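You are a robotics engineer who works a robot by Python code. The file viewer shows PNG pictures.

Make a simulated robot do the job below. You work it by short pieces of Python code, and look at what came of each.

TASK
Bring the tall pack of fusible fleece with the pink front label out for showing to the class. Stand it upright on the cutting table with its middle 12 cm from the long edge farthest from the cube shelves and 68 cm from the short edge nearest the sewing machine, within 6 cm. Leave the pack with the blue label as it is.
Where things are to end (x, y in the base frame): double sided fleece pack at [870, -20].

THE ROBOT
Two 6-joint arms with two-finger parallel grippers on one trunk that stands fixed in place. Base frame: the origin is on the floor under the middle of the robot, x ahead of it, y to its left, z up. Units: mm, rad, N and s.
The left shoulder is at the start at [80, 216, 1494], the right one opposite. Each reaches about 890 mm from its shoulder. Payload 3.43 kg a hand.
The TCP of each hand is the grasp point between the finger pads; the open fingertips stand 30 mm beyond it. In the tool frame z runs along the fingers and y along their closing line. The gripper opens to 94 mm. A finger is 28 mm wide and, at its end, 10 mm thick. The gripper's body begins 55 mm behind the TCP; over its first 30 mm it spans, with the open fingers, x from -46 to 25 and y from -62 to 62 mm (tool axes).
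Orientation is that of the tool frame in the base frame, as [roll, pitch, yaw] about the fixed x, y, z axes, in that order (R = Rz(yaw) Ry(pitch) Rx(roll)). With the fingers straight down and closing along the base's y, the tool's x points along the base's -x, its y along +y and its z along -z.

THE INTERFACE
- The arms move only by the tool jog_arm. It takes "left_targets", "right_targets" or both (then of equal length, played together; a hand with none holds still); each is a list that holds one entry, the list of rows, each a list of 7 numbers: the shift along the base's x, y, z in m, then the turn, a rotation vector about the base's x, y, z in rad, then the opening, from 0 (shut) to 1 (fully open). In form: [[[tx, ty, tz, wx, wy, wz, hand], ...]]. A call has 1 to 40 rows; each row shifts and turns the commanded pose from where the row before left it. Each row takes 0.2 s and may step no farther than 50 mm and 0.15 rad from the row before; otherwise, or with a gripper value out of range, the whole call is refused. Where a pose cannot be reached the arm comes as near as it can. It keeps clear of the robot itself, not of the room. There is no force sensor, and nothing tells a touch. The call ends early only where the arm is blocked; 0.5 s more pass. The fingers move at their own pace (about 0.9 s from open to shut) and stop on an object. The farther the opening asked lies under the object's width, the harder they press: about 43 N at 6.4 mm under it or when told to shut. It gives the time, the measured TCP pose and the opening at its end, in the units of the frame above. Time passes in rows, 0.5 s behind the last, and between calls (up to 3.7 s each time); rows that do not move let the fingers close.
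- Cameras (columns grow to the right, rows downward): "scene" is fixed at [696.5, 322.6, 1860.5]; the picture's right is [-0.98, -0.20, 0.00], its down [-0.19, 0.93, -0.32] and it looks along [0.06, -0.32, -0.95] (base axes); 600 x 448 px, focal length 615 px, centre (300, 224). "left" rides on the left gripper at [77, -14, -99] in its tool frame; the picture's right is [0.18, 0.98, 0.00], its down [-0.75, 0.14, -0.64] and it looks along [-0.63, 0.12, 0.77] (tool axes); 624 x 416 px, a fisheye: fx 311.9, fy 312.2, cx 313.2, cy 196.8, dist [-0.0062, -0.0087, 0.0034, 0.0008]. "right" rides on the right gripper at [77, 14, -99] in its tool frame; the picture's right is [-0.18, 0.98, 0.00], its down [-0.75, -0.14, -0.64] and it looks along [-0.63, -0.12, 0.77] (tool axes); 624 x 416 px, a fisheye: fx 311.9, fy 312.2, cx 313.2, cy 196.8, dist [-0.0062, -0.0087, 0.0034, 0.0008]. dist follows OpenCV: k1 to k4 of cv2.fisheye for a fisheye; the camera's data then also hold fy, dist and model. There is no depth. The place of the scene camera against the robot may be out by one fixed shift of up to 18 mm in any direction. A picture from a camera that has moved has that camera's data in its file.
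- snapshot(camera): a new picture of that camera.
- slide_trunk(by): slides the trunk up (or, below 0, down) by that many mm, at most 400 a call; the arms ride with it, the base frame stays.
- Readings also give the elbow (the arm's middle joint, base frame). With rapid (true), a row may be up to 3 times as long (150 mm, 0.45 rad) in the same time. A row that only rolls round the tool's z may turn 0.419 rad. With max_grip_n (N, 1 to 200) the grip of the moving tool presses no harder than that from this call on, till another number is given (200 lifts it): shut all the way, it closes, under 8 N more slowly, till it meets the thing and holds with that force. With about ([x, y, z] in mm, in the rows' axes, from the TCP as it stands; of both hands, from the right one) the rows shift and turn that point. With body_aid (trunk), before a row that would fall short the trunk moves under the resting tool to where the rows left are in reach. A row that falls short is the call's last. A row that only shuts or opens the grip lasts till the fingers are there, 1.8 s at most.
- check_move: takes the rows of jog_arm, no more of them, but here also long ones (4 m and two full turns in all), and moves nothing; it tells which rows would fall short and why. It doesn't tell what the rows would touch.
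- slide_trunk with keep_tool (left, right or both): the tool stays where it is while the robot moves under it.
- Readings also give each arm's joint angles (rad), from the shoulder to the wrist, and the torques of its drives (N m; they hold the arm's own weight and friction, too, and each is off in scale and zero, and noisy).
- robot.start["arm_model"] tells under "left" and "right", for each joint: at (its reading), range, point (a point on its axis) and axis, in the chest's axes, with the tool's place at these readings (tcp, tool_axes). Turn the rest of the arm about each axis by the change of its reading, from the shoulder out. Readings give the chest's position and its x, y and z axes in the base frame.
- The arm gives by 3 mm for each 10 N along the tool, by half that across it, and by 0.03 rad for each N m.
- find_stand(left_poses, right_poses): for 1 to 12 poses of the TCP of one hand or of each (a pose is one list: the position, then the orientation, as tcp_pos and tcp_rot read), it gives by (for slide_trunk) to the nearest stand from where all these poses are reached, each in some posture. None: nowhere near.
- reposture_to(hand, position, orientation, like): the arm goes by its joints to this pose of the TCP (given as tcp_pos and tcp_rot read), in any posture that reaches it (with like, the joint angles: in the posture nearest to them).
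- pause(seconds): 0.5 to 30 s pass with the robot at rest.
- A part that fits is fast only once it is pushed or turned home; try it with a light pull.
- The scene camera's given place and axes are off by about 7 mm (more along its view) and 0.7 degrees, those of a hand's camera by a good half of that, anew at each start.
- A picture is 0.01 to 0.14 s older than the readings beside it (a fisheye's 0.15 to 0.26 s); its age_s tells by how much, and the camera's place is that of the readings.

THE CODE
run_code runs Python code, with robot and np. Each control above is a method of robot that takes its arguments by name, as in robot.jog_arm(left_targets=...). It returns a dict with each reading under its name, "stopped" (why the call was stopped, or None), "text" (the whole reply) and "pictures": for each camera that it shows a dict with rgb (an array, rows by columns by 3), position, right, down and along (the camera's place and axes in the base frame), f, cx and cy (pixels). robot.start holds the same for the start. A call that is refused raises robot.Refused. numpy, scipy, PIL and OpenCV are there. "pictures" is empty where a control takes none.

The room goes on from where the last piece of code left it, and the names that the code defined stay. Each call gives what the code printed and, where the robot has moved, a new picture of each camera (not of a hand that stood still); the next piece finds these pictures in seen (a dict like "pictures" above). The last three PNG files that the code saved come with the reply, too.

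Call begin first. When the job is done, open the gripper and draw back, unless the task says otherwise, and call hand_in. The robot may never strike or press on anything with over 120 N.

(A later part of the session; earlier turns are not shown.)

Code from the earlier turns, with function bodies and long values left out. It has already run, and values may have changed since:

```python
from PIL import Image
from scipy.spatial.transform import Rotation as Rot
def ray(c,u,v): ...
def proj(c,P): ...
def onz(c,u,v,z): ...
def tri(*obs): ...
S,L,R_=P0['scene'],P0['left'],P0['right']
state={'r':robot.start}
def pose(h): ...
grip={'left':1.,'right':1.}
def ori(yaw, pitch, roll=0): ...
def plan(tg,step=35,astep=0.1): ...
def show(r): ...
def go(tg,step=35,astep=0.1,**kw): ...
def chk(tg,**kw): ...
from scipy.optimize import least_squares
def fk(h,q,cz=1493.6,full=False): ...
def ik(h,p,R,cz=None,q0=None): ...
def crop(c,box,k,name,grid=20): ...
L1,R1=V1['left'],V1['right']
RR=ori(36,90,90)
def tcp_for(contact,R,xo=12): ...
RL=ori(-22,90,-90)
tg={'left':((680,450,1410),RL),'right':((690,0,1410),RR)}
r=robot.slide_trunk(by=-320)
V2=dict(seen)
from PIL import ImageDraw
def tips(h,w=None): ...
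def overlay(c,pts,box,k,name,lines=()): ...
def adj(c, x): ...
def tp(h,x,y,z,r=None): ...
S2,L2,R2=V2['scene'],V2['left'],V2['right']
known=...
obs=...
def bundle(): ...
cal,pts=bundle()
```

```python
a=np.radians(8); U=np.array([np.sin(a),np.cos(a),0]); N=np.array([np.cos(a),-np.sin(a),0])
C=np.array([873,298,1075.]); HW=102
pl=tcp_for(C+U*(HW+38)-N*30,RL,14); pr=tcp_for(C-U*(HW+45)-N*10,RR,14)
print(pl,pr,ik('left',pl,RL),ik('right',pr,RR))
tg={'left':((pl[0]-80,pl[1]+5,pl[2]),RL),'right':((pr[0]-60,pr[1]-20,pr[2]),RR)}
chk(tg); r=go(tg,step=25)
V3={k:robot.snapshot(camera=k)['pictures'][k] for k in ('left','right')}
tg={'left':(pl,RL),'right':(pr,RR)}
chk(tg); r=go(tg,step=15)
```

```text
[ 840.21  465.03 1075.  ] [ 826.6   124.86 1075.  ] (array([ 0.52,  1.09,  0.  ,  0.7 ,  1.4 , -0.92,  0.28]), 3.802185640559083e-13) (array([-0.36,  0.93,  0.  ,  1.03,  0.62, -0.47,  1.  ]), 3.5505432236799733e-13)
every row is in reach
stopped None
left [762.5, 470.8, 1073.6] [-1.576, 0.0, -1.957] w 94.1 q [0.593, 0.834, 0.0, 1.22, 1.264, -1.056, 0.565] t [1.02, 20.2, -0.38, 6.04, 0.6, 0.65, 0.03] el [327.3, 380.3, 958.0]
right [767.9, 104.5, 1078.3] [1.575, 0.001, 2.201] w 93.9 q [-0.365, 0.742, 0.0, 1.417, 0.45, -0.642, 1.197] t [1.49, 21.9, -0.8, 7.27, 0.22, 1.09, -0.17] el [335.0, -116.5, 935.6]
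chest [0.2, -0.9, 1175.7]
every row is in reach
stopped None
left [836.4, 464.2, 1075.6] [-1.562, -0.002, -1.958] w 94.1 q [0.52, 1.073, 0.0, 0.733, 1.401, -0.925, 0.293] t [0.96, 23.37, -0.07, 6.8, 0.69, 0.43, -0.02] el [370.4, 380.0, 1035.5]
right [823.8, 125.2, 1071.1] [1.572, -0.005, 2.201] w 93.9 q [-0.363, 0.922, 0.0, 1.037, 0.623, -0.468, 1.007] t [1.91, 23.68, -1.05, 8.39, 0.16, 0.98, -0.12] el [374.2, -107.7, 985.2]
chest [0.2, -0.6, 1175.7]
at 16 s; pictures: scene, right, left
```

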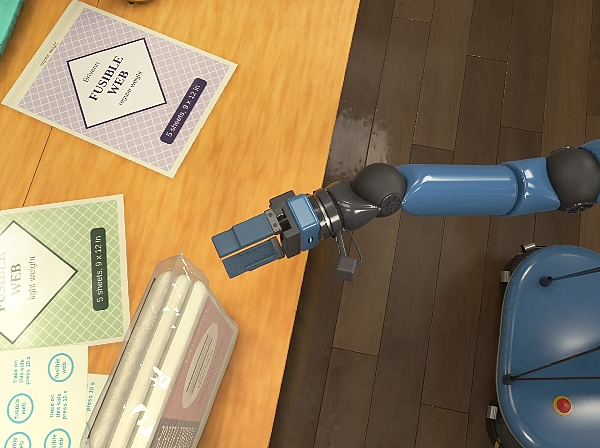

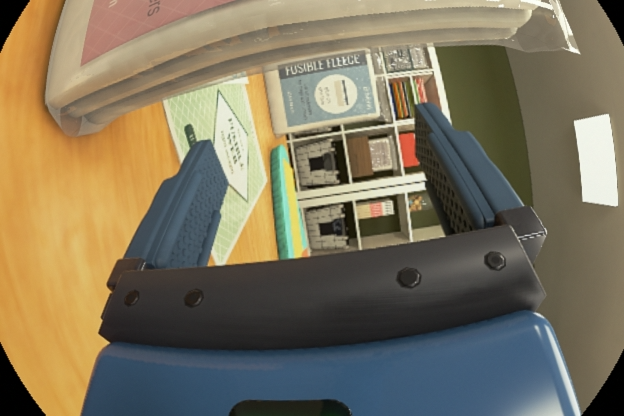

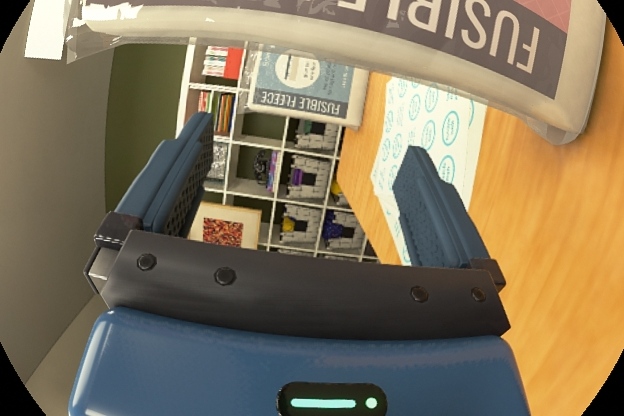

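```python
V4=dict(seen)
def cc(V,k): return adj(V[k],cal[k[0]])
def boxlines(C,U,N,hw,ht,z0,z1):
    Ls=[];c=np.array([C[0],C[1],0])
    for s in (1,-1):
        for t in (1,0,-1):
            p=c+s*hw*U+t*ht*N; Ls.append((p+[0,0,z0],p+[0,0,z1]))
    for z in (z0,z1):
        for s in (1,-1):
            Ls.append((c+s*hw*U-ht*N+[0,0,z],c+s*hw*U+ht*N+[0,0,z]))
            Ls.append((c-hw*U+s*ht*N+[0,0,z],c+hw*U+s*ht*N+[0,0,z]))
    return Ls
BL=boxlines(C,U,N,102,33,902,1222)
overlay(cc(V4,'scene'),tips('right'),(60,200,320,448),4,'a.png',BL)
overlay(cc(V4,'left'),tips('left'),(0,0,624,220),2,'b.png',BL)
overlay(cc(V4,'right'),tips('right'),(0,0,624,220),2,'c.png',BL)
```

```text
at 16 s; pictures: a.png, b.png, c.png
```

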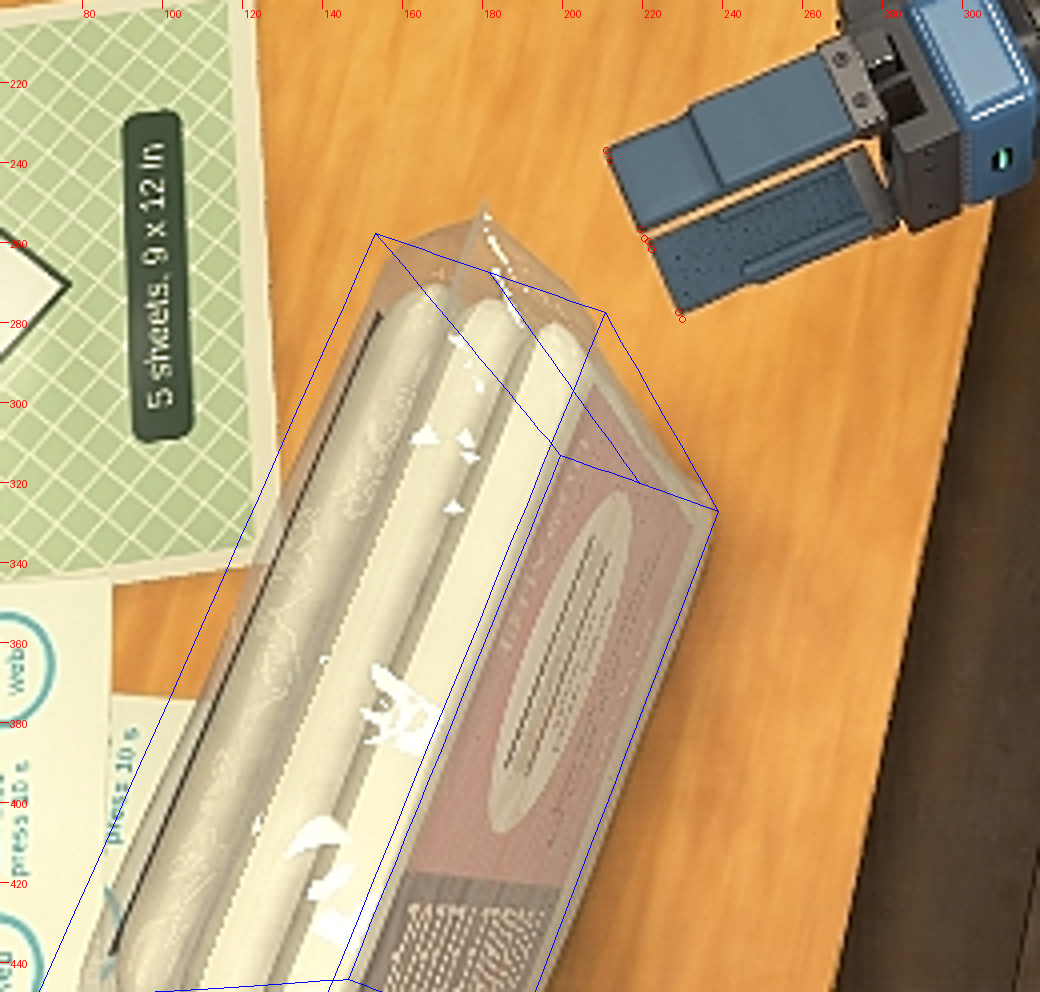

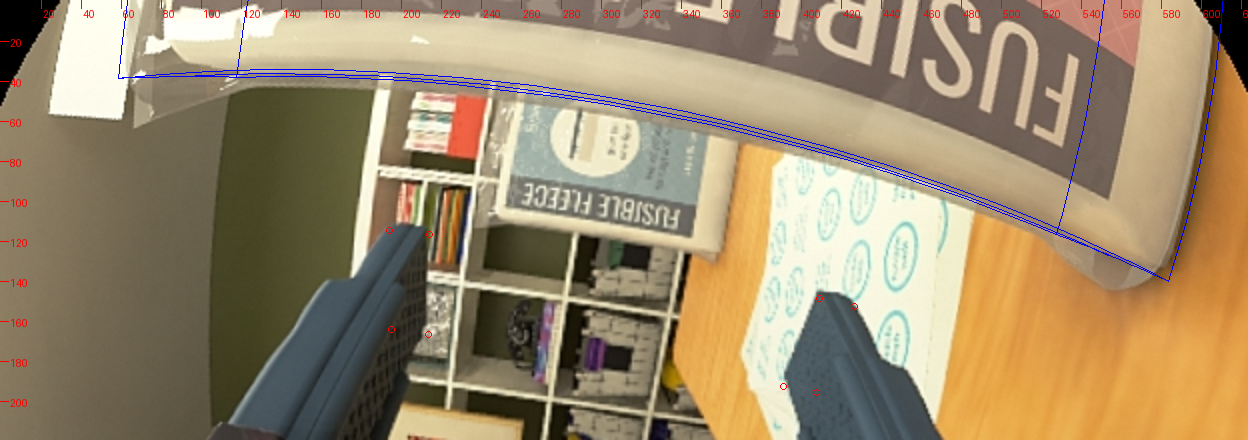

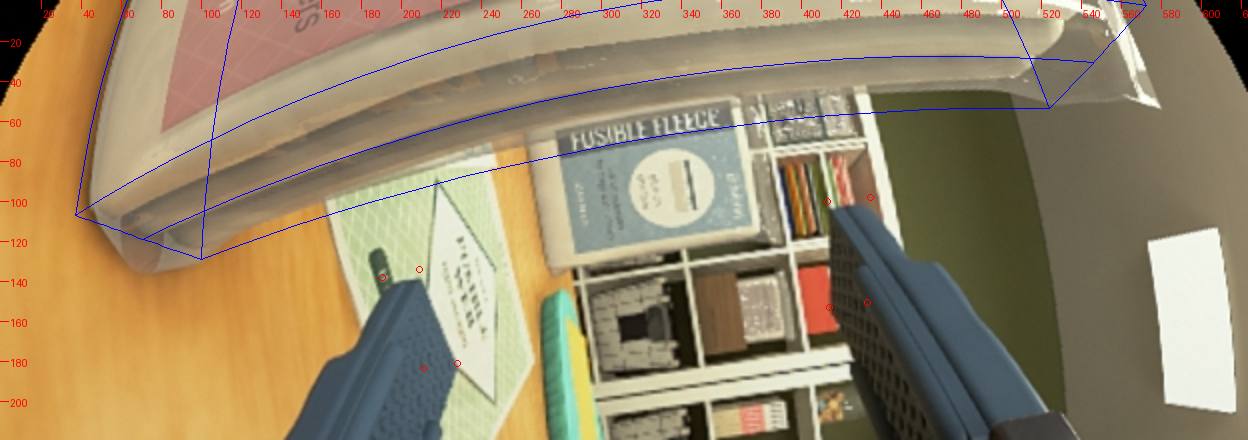

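```python
C=np.array([869.5,298.5,1082.])
def rel():
    for h in ('left','right'):
        for s in (1,-1):
            p=tp(h,14,s*50,30)-C; print(h,s,'u %.1f n %.1f z %.1f'%(p@U,p@N,p[2]))
def dmove(dl,dr,n,hold=0,**kw):
    rows=lambda d,h:[[[*map(float,np.array(d)/n/1000),0,0,0,grip[h]]]*n+[[0,0,0,0,0,0,grip[h]]]*hold]
    r=robot.jog_arm(left_targets=rows(dl,'left'),right_targets=rows(dr,'right'),**kw); show(r); return r
rel()
dl=C+U*(HW+25)+N*2-tp('left',14,0,30); dr=C-U*(HW+25)+N*0-tp('right',14,0,30)
print(dl,dr)
r=dmove(dl,dr,5,1); rel()
r=dmove(-U*16,U*16,4,2); rel()
```

```text
left 1 u 138.4 n -29.8 z -56.1
left -1 u 138.8 n -30.6 z 43.9
right 1 u -147.2 n -9.1 z 39.1
right -1 u -146.9 n -9.6 z -60.9
[ 30.26 -15.92   6.11] [12.04 18.55 10.87]
stopped None
left [869.4, 448.8, 1080.8] [-1.563, -0.003, -1.958] w 94.1 q [0.478, 1.234, 0.0, 0.415, 1.515, -0.867, 0.099] t [1.43, 24.8, -0.57, 7.51, 0.67, 0.18, -0.03] el [395.3, 378.3, 1089.5]
right [837.2, 145.1, 1082.7] [1.572, -0.005, 2.201] w 93.9 q [-0.384, 1.007, 0.0, 0.899, 0.651, -0.414, 0.967] t [0.82, 24.18, -0.56, 8.12, 0.14, 1.15, -0.05] el [384.7, -95.2, 1013.7]
chest [0.5, -0.6, 1175.7]
left 1 u 127.7 n 5.0 z -50.9
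left -1 u 128.1 n 4.3 z 49.1
right 1 u -125.6 n 1.4 z 50.7
right -1 u -125.3 n 0.9 z -49.3
stopped None
left [866.1, 431.4, 1080.8] [-1.563, -0.003, -1.959] w 94.1 q [0.457, 1.14, 0.0, 0.613, 1.422, -0.857, 0.237] t [1.47, 24.24, -0.33, 7.27, 0.7, 0.25, 0.02] el [387.5, 367.7, 1058.2]
right [840.4, 160.2, 1083.3] [1.572, -0.005, 2.201] w 93.9 q [-0.405, 1.047, 0.0, 0.822, 0.661, -0.372, 0.948] t [1.3, 25.47, -0.31, 7.6, 0.18, 1.11, -0.06] el [385.2, -83.0, 1029.4]
chest [0.5, -0.6, 1175.7]
left 1 u 109.9 n 4.1 z -50.9
left -1 u 110.4 n 3.4 z 49.1
right 1 u -110.2 n 2.4 z 51.3
right -1 u -109.9 n 2.0 z -48.7
at 20 s; pictures: scene, right, left
```

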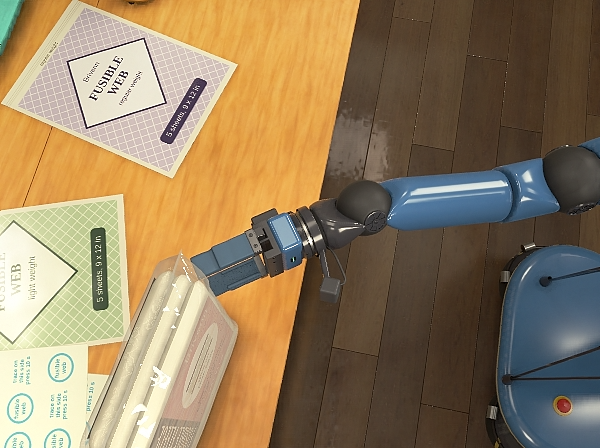

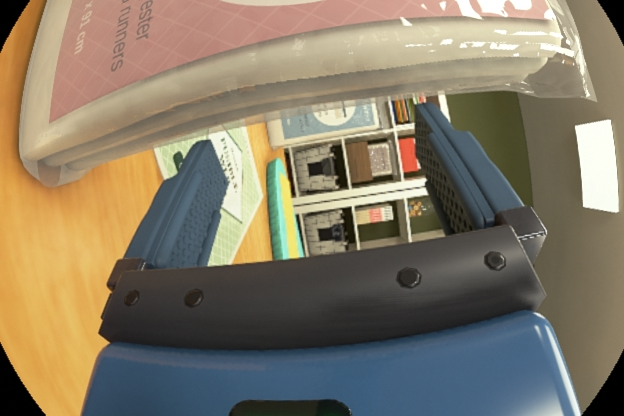

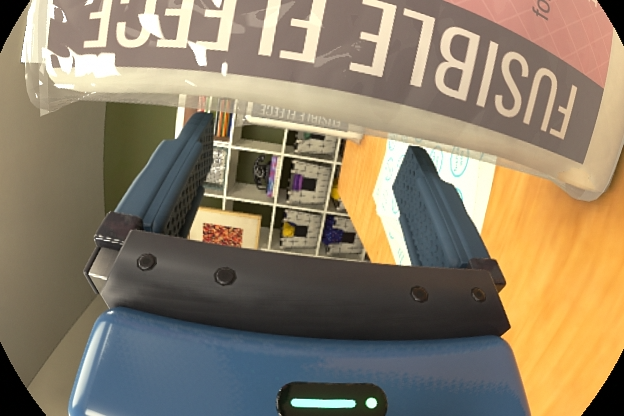

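```python
def quiet(dl,dr,n,hold=0):
    rows=lambda d,h:[[[*map(float,np.array(d)/n/1000),0,0,0,grip[h]]]*n+[[0,0,0,0,0,0,grip[h]]]*hold]
    r=robot.jog_arm(left_targets=rows(dl,'left'),right_targets=rows(dr,'right')); state['r']=r
    l=tp('left',14,0,30)-C; q=tp('right',14,0,30)-C
    print(r['stopped'],'L u %.1f n %.1f z %.1f | R u %.1f n %.1f z %.1f | span %.1f'%(l@U,l@N,l[2],q@U,q@N,q[2],(l-q)@U),r['left_joint torques'],r['right_joint torques'])
    return r
sq=0
for i in range(6):
    r=quiet(-U*2,U*2,1,1); sq+=2
    if i>1 and (abs(r['left_joint torques'][0]-1.3)>8 or abs(r['right_joint torques'][0]-1.3)>8): break
print(sq)
```

```text
None L u 110.6 n 1.7 z 1.6 | R u -109.2 n 2.3 z 2.6 | span 219.8 [1.69, 24.72, -0.21, 7.2, 0.63, 0.25, 0.05] [1.35, 25.44, -0.67, 7.91, 0.18, 1.07, -0.14]
None L u 106.0 n 2.8 z -0.3 | R u -106.3 n 2.6 z 2.2 | span 212.3 [0.72, 23.78, 0.18, 6.48, 0.6, 0.34, -0.08] [1.48, 25.76, -0.57, 7.85, 0.12, 1.12, -0.03]
None L u 104.3 n 1.5 z -0.2 | R u -103.1 n 1.8 z 1.6 | span 207.3 [0.69, 23.37, -0.05, 6.98, 0.72, 0.24, -0.07] [1.14, 24.88, -0.62, 8.31, 0.1, 1.04, -0.06]
None L u 102.9 n 2.8 z -0.5 | R u -103.6 n 0.1 z 0.8 | span 206.4 [-1.61, 23.34, -0.7, 7.86, 0.97, -0.16, 0.03] [-0.93, 24.31, -1.1, 8.46, 0.14, 0.69, -0.08]
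None L u 102.4 n 2.7 z -0.8 | R u -100.0 n 0.5 z 2.0 | span 202.4 [-0.97, 23.36, -0.5, 7.03, 0.89, -0.45, 0.0] [-1.21, 25.67, -1.01, 8.11, 0.26, 0.75, 0.0]
None L u 99.5 n 3.2 z -1.2 | R u -99.6 n 1.4 z 1.5 | span 199.1 [-2.69, 22.72, 0.1, 6.93, 0.88, -0.79, 0.01] [-2.3, 26.31, -1.04, 7.59, 0.46, 0.6, -0.09]
12
at 24 s; pictures: scene, right, left
```

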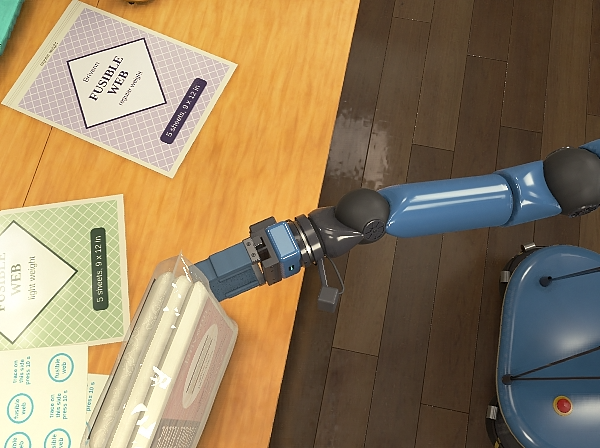

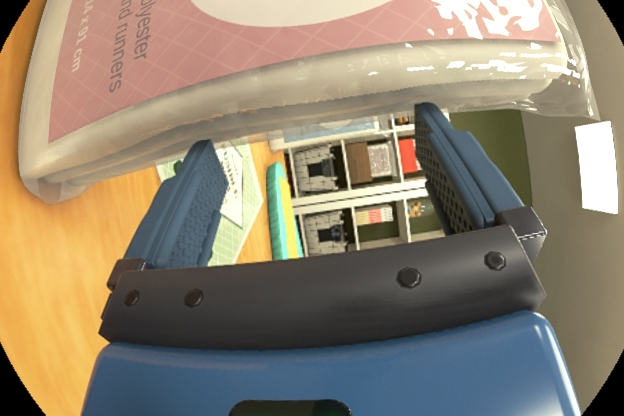

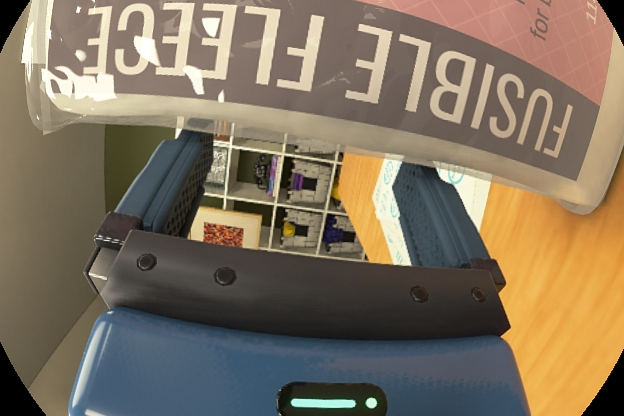

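```python
for i in range(4):
    r=quiet(-U*2,U*2,1,1); sq+=2
    if (abs(r['left_joint torques'][0]-1.3)>8.5 and abs(r['right_joint torques'][0]-1.3)>8): break
print(sq); show(r)
```

```text
None L u 98.8 n 1.7 z -0.7 | R u -99.3 n 3.2 z 1.0 | span 198.1 [-3.97, 22.65, -0.34, 7.41, 0.91, -0.91, 0.17] [-3.18, 25.0, -1.0, 8.18, 0.44, 0.34, -0.01]
None L u 98.2 n 2.3 z -0.3 | R u -97.2 n 3.2 z 2.2 | span 195.4 [-4.89, 22.94, -0.89, 7.81, 0.97, -1.29, 0.01] [-4.48, 26.6, -1.01, 7.77, 0.47, 0.36, -0.03]
None L u 97.5 n 3.2 z -0.1 | R u -94.3 n 3.8 z 2.4 | span 191.8 [-5.15, 22.52, -0.26, 7.49, 1.17, -1.35, 0.04] [-5.99, 25.36, -0.87, 7.58, 0.51, 0.0, -0.02]
None L u 96.8 n 1.6 z -2.1 | R u -94.1 n 4.5 z 1.8 | span 190.9 [-7.95, 23.08, 0.25, 7.77, 1.2, -1.69, 0.02] [-6.08, 26.35, -0.62, 7.75, 0.56, 0.08, -0.04]
20
stopped None
left [861.7, 418.1, 1079.7] [-1.563, 0.0, -1.944] w 94.0 q [0.438, 1.07, 0.0, 0.759, 1.346, -0.838, 0.34] t [-7.95, 23.08, 0.25, 7.77, 1.2, -1.69, 0.02] el [384.4, 359.3, 1035.9]
right [844.7, 175.8, 1083.8] [1.572, -0.006, 2.194] w 93.9 q [-0.426, 1.094, 0.0, 0.723, 0.681, -0.314, 0.92] t [-6.08, 26.35, -0.62, 7.75, 0.56, 0.08, -0.04] el [391.2, -73.6, 1044.2]
chest [1.0, -0.9, 1176.2]
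at 26 s; pictures: scene, right, left
```

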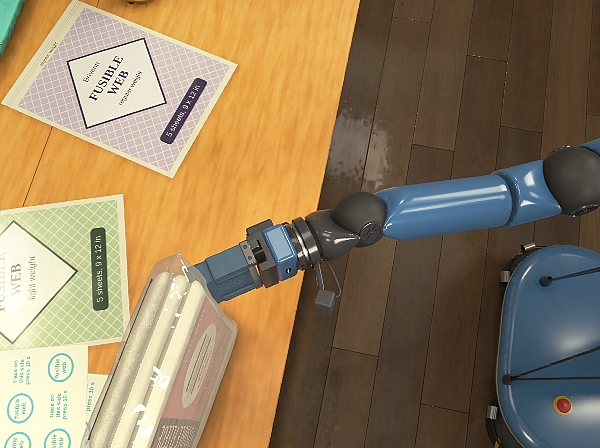

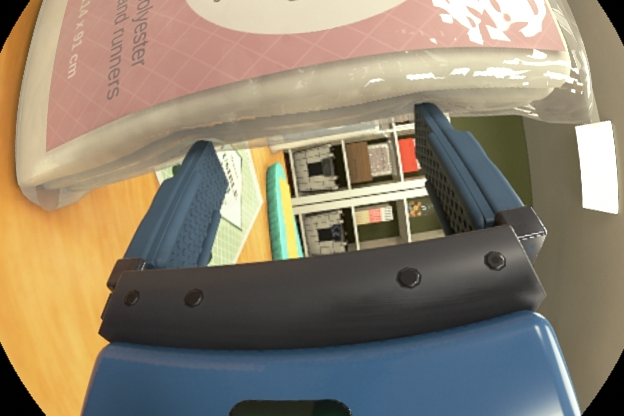

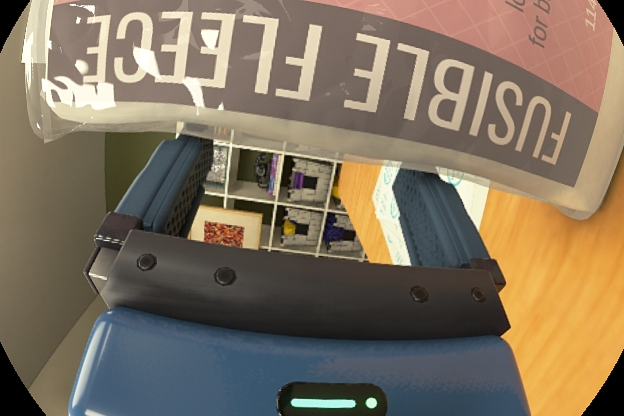

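```python
V5=dict(seen)
r=quiet([0,0,20],[0,0,20],6,1); show(r)
```

```text
None L u 96.5 n 1.7 z 18.3 | R u -94.8 n 5.1 z 20.2 | span 191.2 [-6.58, 23.5, 0.29, 7.96, 1.55, -1.35, 0.1] [-6.02, 26.36, -0.4, 8.02, 0.73, 0.34, -0.13]
stopped None
left [861.8, 417.8, 1100.1] [-1.564, 0.0, -1.946] w 94.1 q [0.438, 1.089, 0.0, 0.784, 1.306, -0.852, 0.398] t [-6.58, 23.5, 0.29, 7.96, 1.55, -1.35, 0.1] el [385.9, 358.6, 1040.1]
right [845.1, 175.1, 1102.2] [1.574, -0.004, 2.193] w 93.9 q [-0.426, 1.11, 0.0, 0.749, 0.606, -0.347, 0.997] t [-6.02, 26.36, -0.4, 8.02, 0.73, 0.34, -0.13] el [393.6, -74.3, 1047.3]
chest [1.4, -0.8, 1176.2]
at 28 s; pictures: scene, right, left
```

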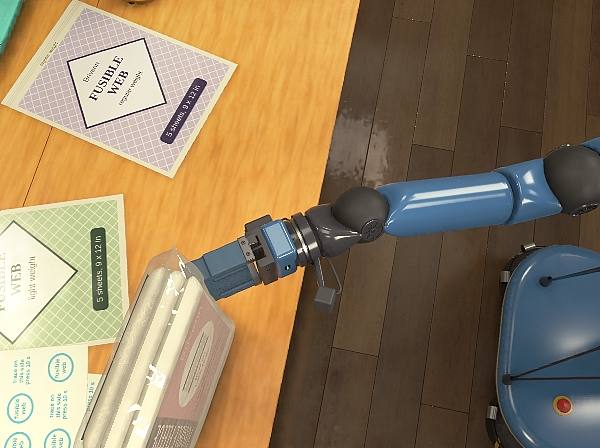

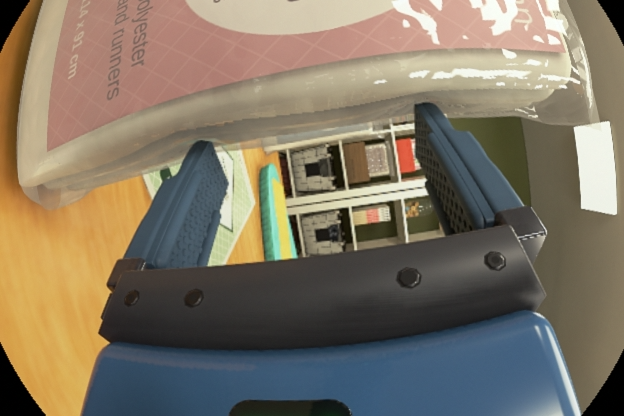

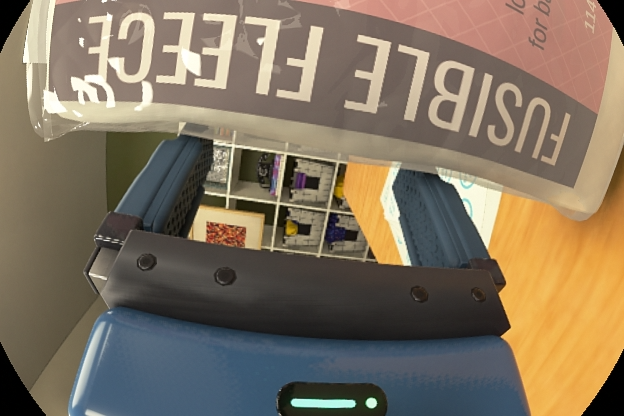

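```python
def glide(d,n):
    w=np.sin(np.linspace(0,np.pi,n+2)[1:-1])**0.7; w/=w.sum()
    rows=lambda h:[[[*map(float,np.array(d)*k/1000),0,0,0,grip[h]] for k in w]]
    kw=dict(left_targets=rows('left'),right_targets=rows('right'))
    t=robot.check_move(**kw)['text']; print(t[:300])
    assert 'every row is in reach' in t
    r=robot.jog_arm(**kw); show(r)
    l=tp('left',14,0,30); q=tp('right',14,0,30); print('mid',(l+q)/2,'span',(l-q)@U,'skew',(l-q)@N)
    return r
r=glide([-1,-110,0],18)
```

```text
every row is in reach
stopped None
left [861.0, 305.9, 1101.2] [-1.564, 0.0, -1.944] w 94.1 q [0.272, 0.925, 0.0, 1.117, 1.037, -0.775, 0.698] t [-6.89, 22.65, -0.28, 8.0, 1.57, -0.88, 0.01] el [381.4, 300.2, 988.2]
right [842.4, 64.4, 1103.2] [1.574, -0.003, 2.193] w 93.9 q [-0.264, 0.948, 0.0, 1.086, 0.693, -0.578, 0.965] t [-6.45, 25.11, -0.69, 7.4, 1.21, 0.27, -0.04] el [384.9, -133.7, 995.8]
chest [1.2, -1.0, 1176.2]
mid [ 871.22  187.59 1102.27] span 190.3374222837535 skew -1.290582427167483
at 32 s; pictures: scene, right, left
```

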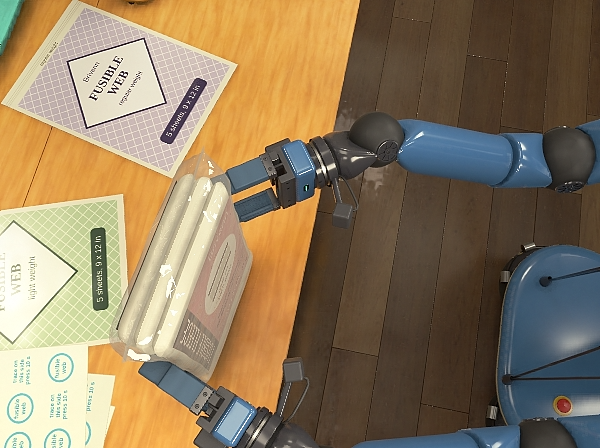

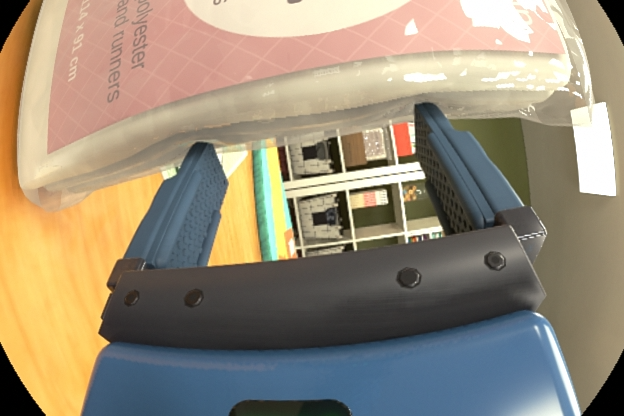

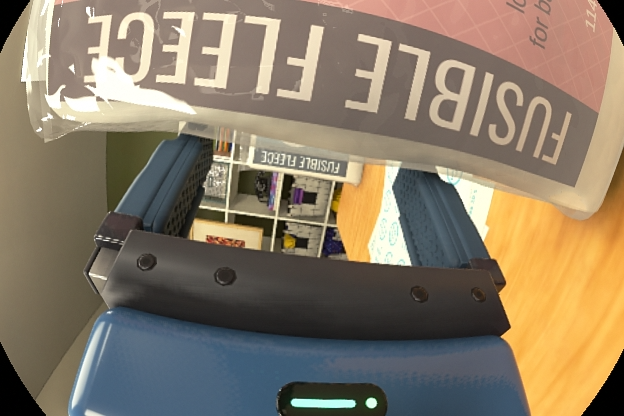

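```python
r=glide([-1,-207.5,0],30)
```

```text
every row is in reach
stopped None
left [861.8, 98.6, 1100.0] [-1.564, 0.0, -1.946] w 94.1 q [-0.072, 0.864, 0.0, 1.239, 0.559, -0.6, 1.096] t [-7.58, 22.65, -0.12, 7.54, 1.3, 0.07, 0.0] el [378.5, 193.3, 969.3]
right [841.0, -141.9, 1104.0] [1.576, -0.004, 2.193] w 93.9 q [0.077, 0.883, 0.0, 1.222, 1.021, -0.852, 0.749] t [-7.06, 23.41, -0.73, 7.65, 1.71, -0.25, -0.13] el [382.9, -239.8, 975.4]
chest [1.3, -1.2, 1176.2]
mid [ 870.9   -19.23 1102.05] span 189.60145407773663 skew 0.9863823583789332
at 38 s; pictures: scene, right, left
```

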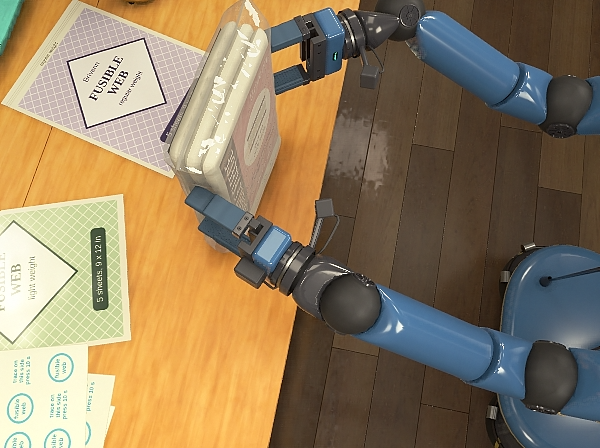

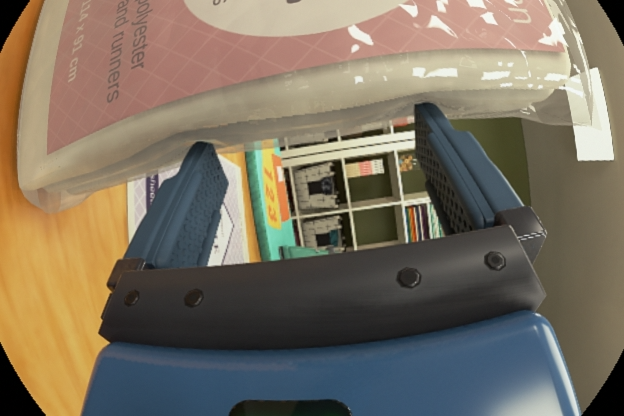

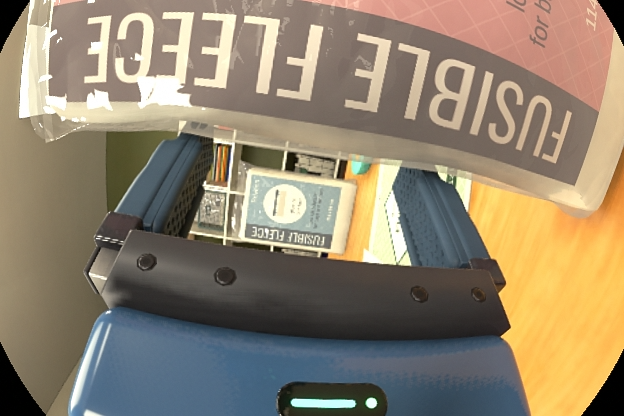

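```python
C=np.array([870,-20,1082.])
r=quiet([0,0,-17],[0,0,-17],6,1)
r=quiet([0,0,-4],[0,0,-4],3,1)
r=quiet(U*10,-U*10,8,1)
show(r)
```

```text
None L u 95.5 n 0.1 z 1.0 | R u -94.8 n 0.6 z 3.4 | span 190.3 [-7.78, 22.42, 0.19, 7.21, 1.31, 0.14, -0.01] [-6.67, 23.96, -0.93, 7.45, 1.61, -0.26, -0.11]
None L u 95.8 n -0.3 z -1.0 | R u -94.1 n 0.6 z 1.5 | span 189.8 [-7.05, 21.27, 0.0, 7.64, 1.04, -0.24, 0.02] [-7.04, 22.17, -0.96, 7.08, 1.4, -0.49, -0.12]
None L u 101.9 n 1.6 z -1.3 | R u -99.5 n 0.7 z 1.2 | span 201.4 [0.15, 22.55, -0.44, 7.0, 0.51, 0.67, 0.16] [-0.91, 21.8, -1.14, 7.69, 0.7, 0.55, -0.06]
stopped None
left [863.2, 104.9, 1080.4] [-1.562, -0.002, -1.955] w 94.1 q [-0.056, 0.845, 0.0, 1.211, 0.637, -0.571, 1.018] t [0.15, 22.55, -0.44, 7.0, 0.51, 0.67, 0.16] el [373.8, 200.3, 964.1]
right [840.6, -147.5, 1083.1] [1.57, -0.004, 2.193] w 93.9 q [0.087, 0.857, 0.0, 1.203, 1.072, -0.838, 0.688] t [-0.91, 21.8, -1.14, 7.69, 0.7, 0.55, -0.06] el [377.2, -241.6, 966.7]
chest [0.8, -1.2, 1176.2]
at 43 s; pictures: scene, right, left
```

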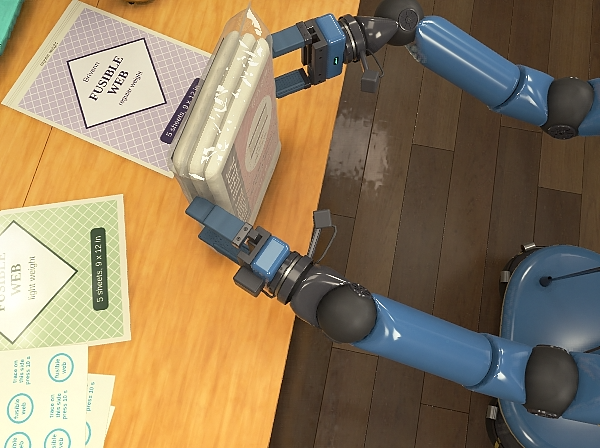

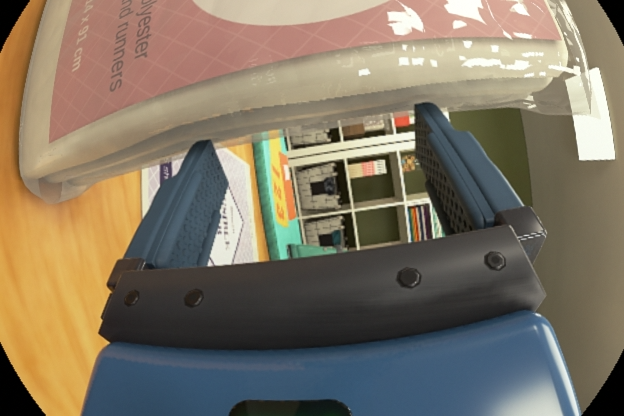

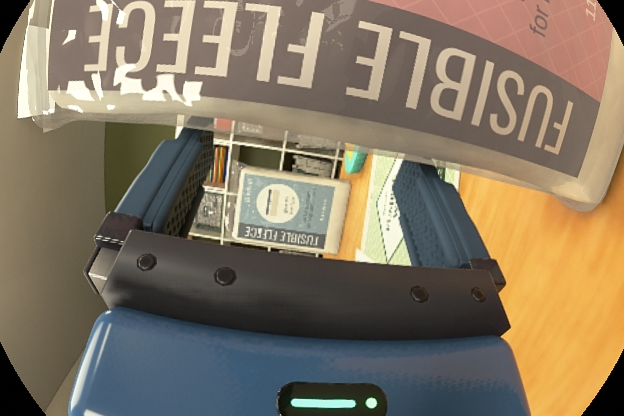

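```python
r=quiet(U*10,-U*10,8,1)
r=quiet(U*25,-U*25,6,1)
show(r)
```

```text
None L u 111.0 n 1.6 z 0.1 | R u -110.0 n -0.5 z 0.8 | span 221.0 [0.57, 21.65, -0.68, 6.78, 0.22, 0.98, -0.05] [1.43, 22.94, -0.92, 7.57, 0.62, 0.89, -0.16]
None L u 136.3 n 1.0 z -2.6 | R u -134.1 n 0.1 z 2.5 | span 270.4 [0.88, 22.36, -0.55, 6.56, 0.27, 0.99, -0.06] [1.7, 23.32, -0.79, 7.82, 0.68, 0.82, -0.02]
stopped None
left [867.5, 139.2, 1079.1] [-1.563, -0.005, -1.96] w 94.1 q [0.002, 0.859, 0.0, 1.185, 0.744, -0.595, 0.927] t [0.88, 22.36, -0.55, 6.56, 0.27, 0.99, -0.06] el [377.7, 215.0, 966.4]
right [835.3, -181.7, 1084.4] [1.571, -0.005, 2.197] w 93.9 q [0.145, 0.855, 0.0, 1.21, 1.117, -0.888, 0.663] t [1.7, 23.32, -0.79, 7.82, 0.68, 0.82, -0.02] el [375.9, -259.4, 966.3]
chest [1.1, -1.1, 1176.2]
at 47 s; pictures: scene, right, left
```

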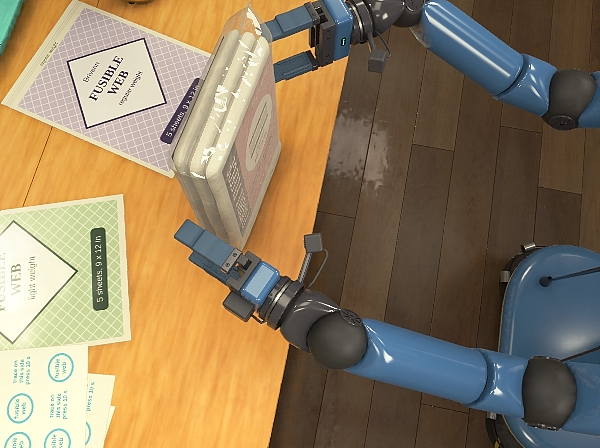

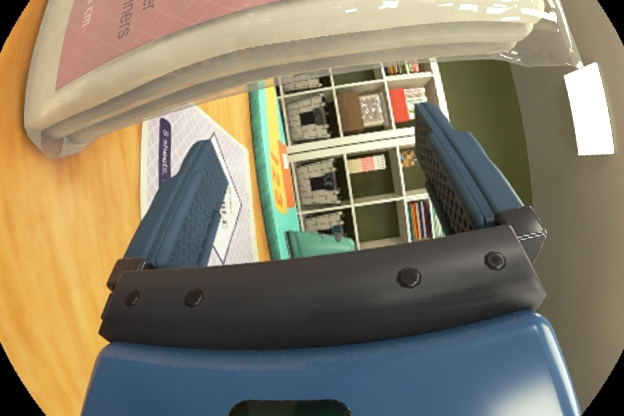

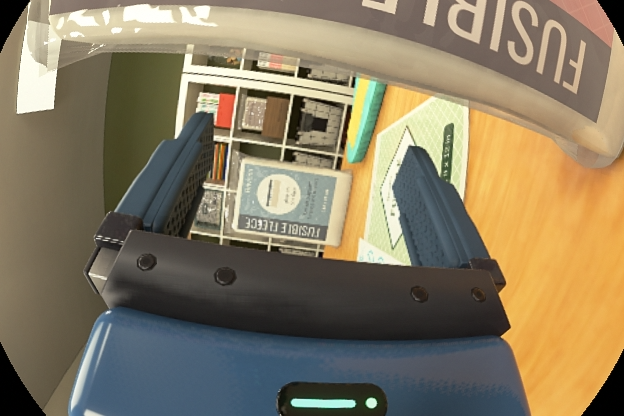

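```python
r=dmove([-190,50,20],[-170,-60,20],10,1)
r=robot.pause(seconds=4); show(r)
V6={k:robot.snapshot(camera=k)['pictures'][k] for k in ('scene','left','right')}
BL=boxlines([870,-20],U,N,102,29,902,1218)
overlay(cc(V6,'scene'),[],(120,0,370,280),4,'a.png',BL)
overlay(cc(V6,'left'),[],(100,0,560,220),2,'b.png',BL)
Sc=cc(V6,'scene')
print('near edge',onz(Sc,359,0,902),onz(Sc,270,447,902))
Rc=adj(R_,cal['r']); print('right short edge',onz(Rc,65,180,902),onz(Rc,120,257,902))
```

```text
stopped None
left [678.5, 185.6, 1101.3] [-1.565, -0.005, -1.96] w 94.1 q [0.117, 0.452, 0.0, 2.056, 0.602, -1.018, 1.232] t [2.14, 14.6, -0.87, 4.43, 0.25, 1.14, -0.07] el [268.1, 237.0, 866.3]
right [664.4, -241.4, 1102.3] [1.573, -0.005, 2.197] w 93.9 q [0.337, 0.522, 0.0, 1.936, 1.075, -1.203, 0.986] t [1.3, 17.71, -0.56, 5.5, 0.58, 1.14, -0.19] el [280.2, -285.5, 881.5]
chest [1.5, -1.1, 1176.2]
stopped None
left [678.0, 185.6, 1101.7] [-1.563, -0.005, -1.96] w 94.1 q [0.117, 0.452, 0.0, 2.056, 0.602, -1.018, 1.232] t [1.23, 15.09, -0.53, 4.27, 0.12, 1.07, -0.01] el [268.1, 237.0, 866.3]
right [664.0, -241.4, 1102.7] [1.571, -0.005, 2.197] w 93.9 q [0.337, 0.522, 0.0, 1.936, 1.075, -1.203, 0.986] t [1.5, 16.9, -0.74, 6.62, 0.55, 1.13, -0.09] el [280.2, -285.5, 881.5]
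chest [0.9, -1.1, 1176.2]
near edge [ 745.61 -438.53  902.  ] [742.36 362.63 902.  ]
right short edge [ 782.63 -693.18  902.  ] [ 993.88 -695.72  902.  ]
at 54 s; pictures: scene, right, left, a.png, b.png
```

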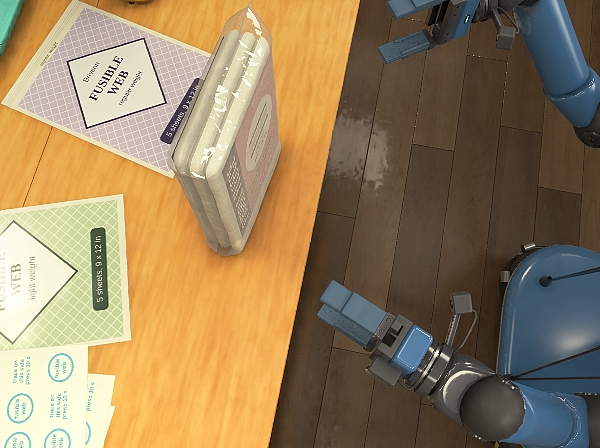

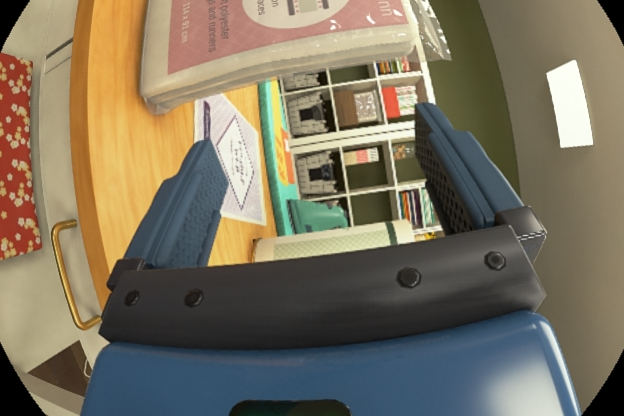

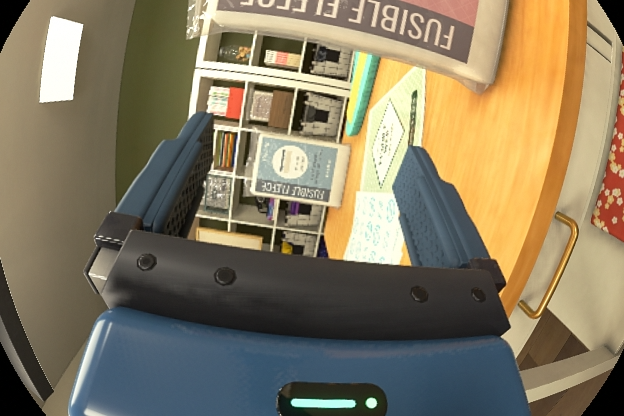

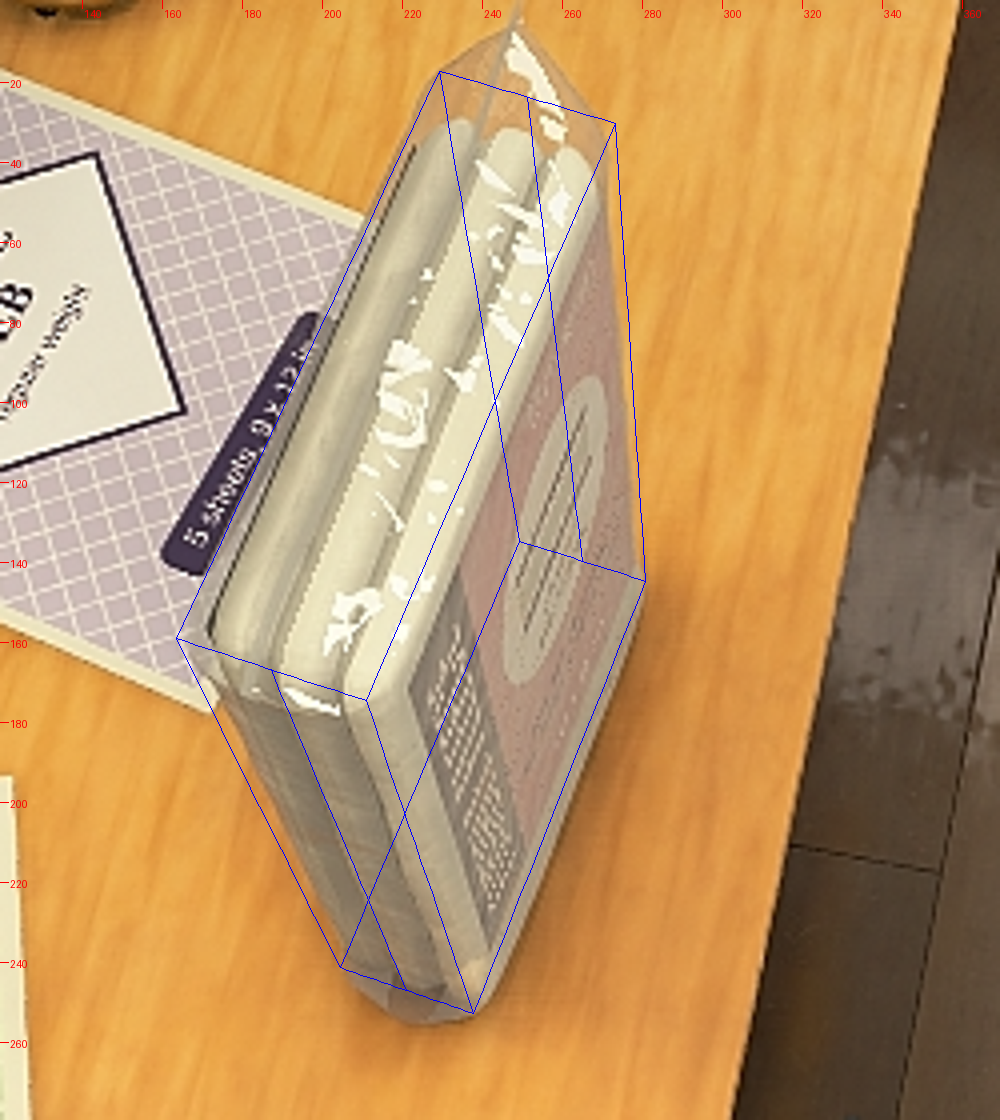

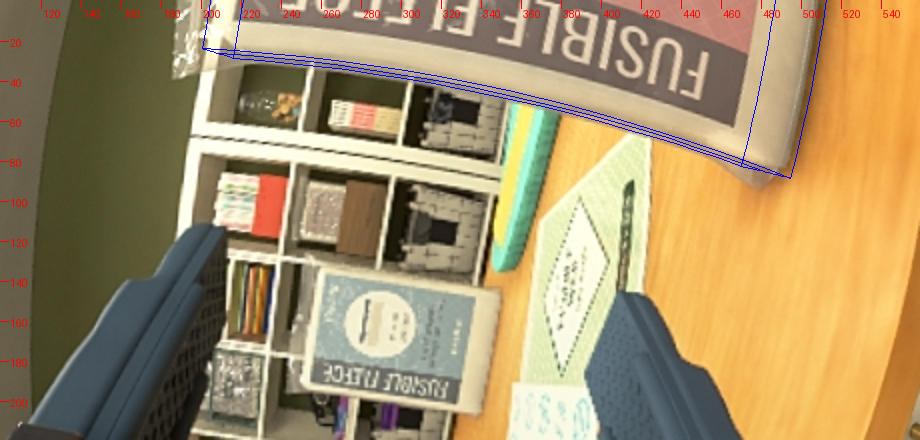

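Request:
hand_in()

```text
Handed in.
```

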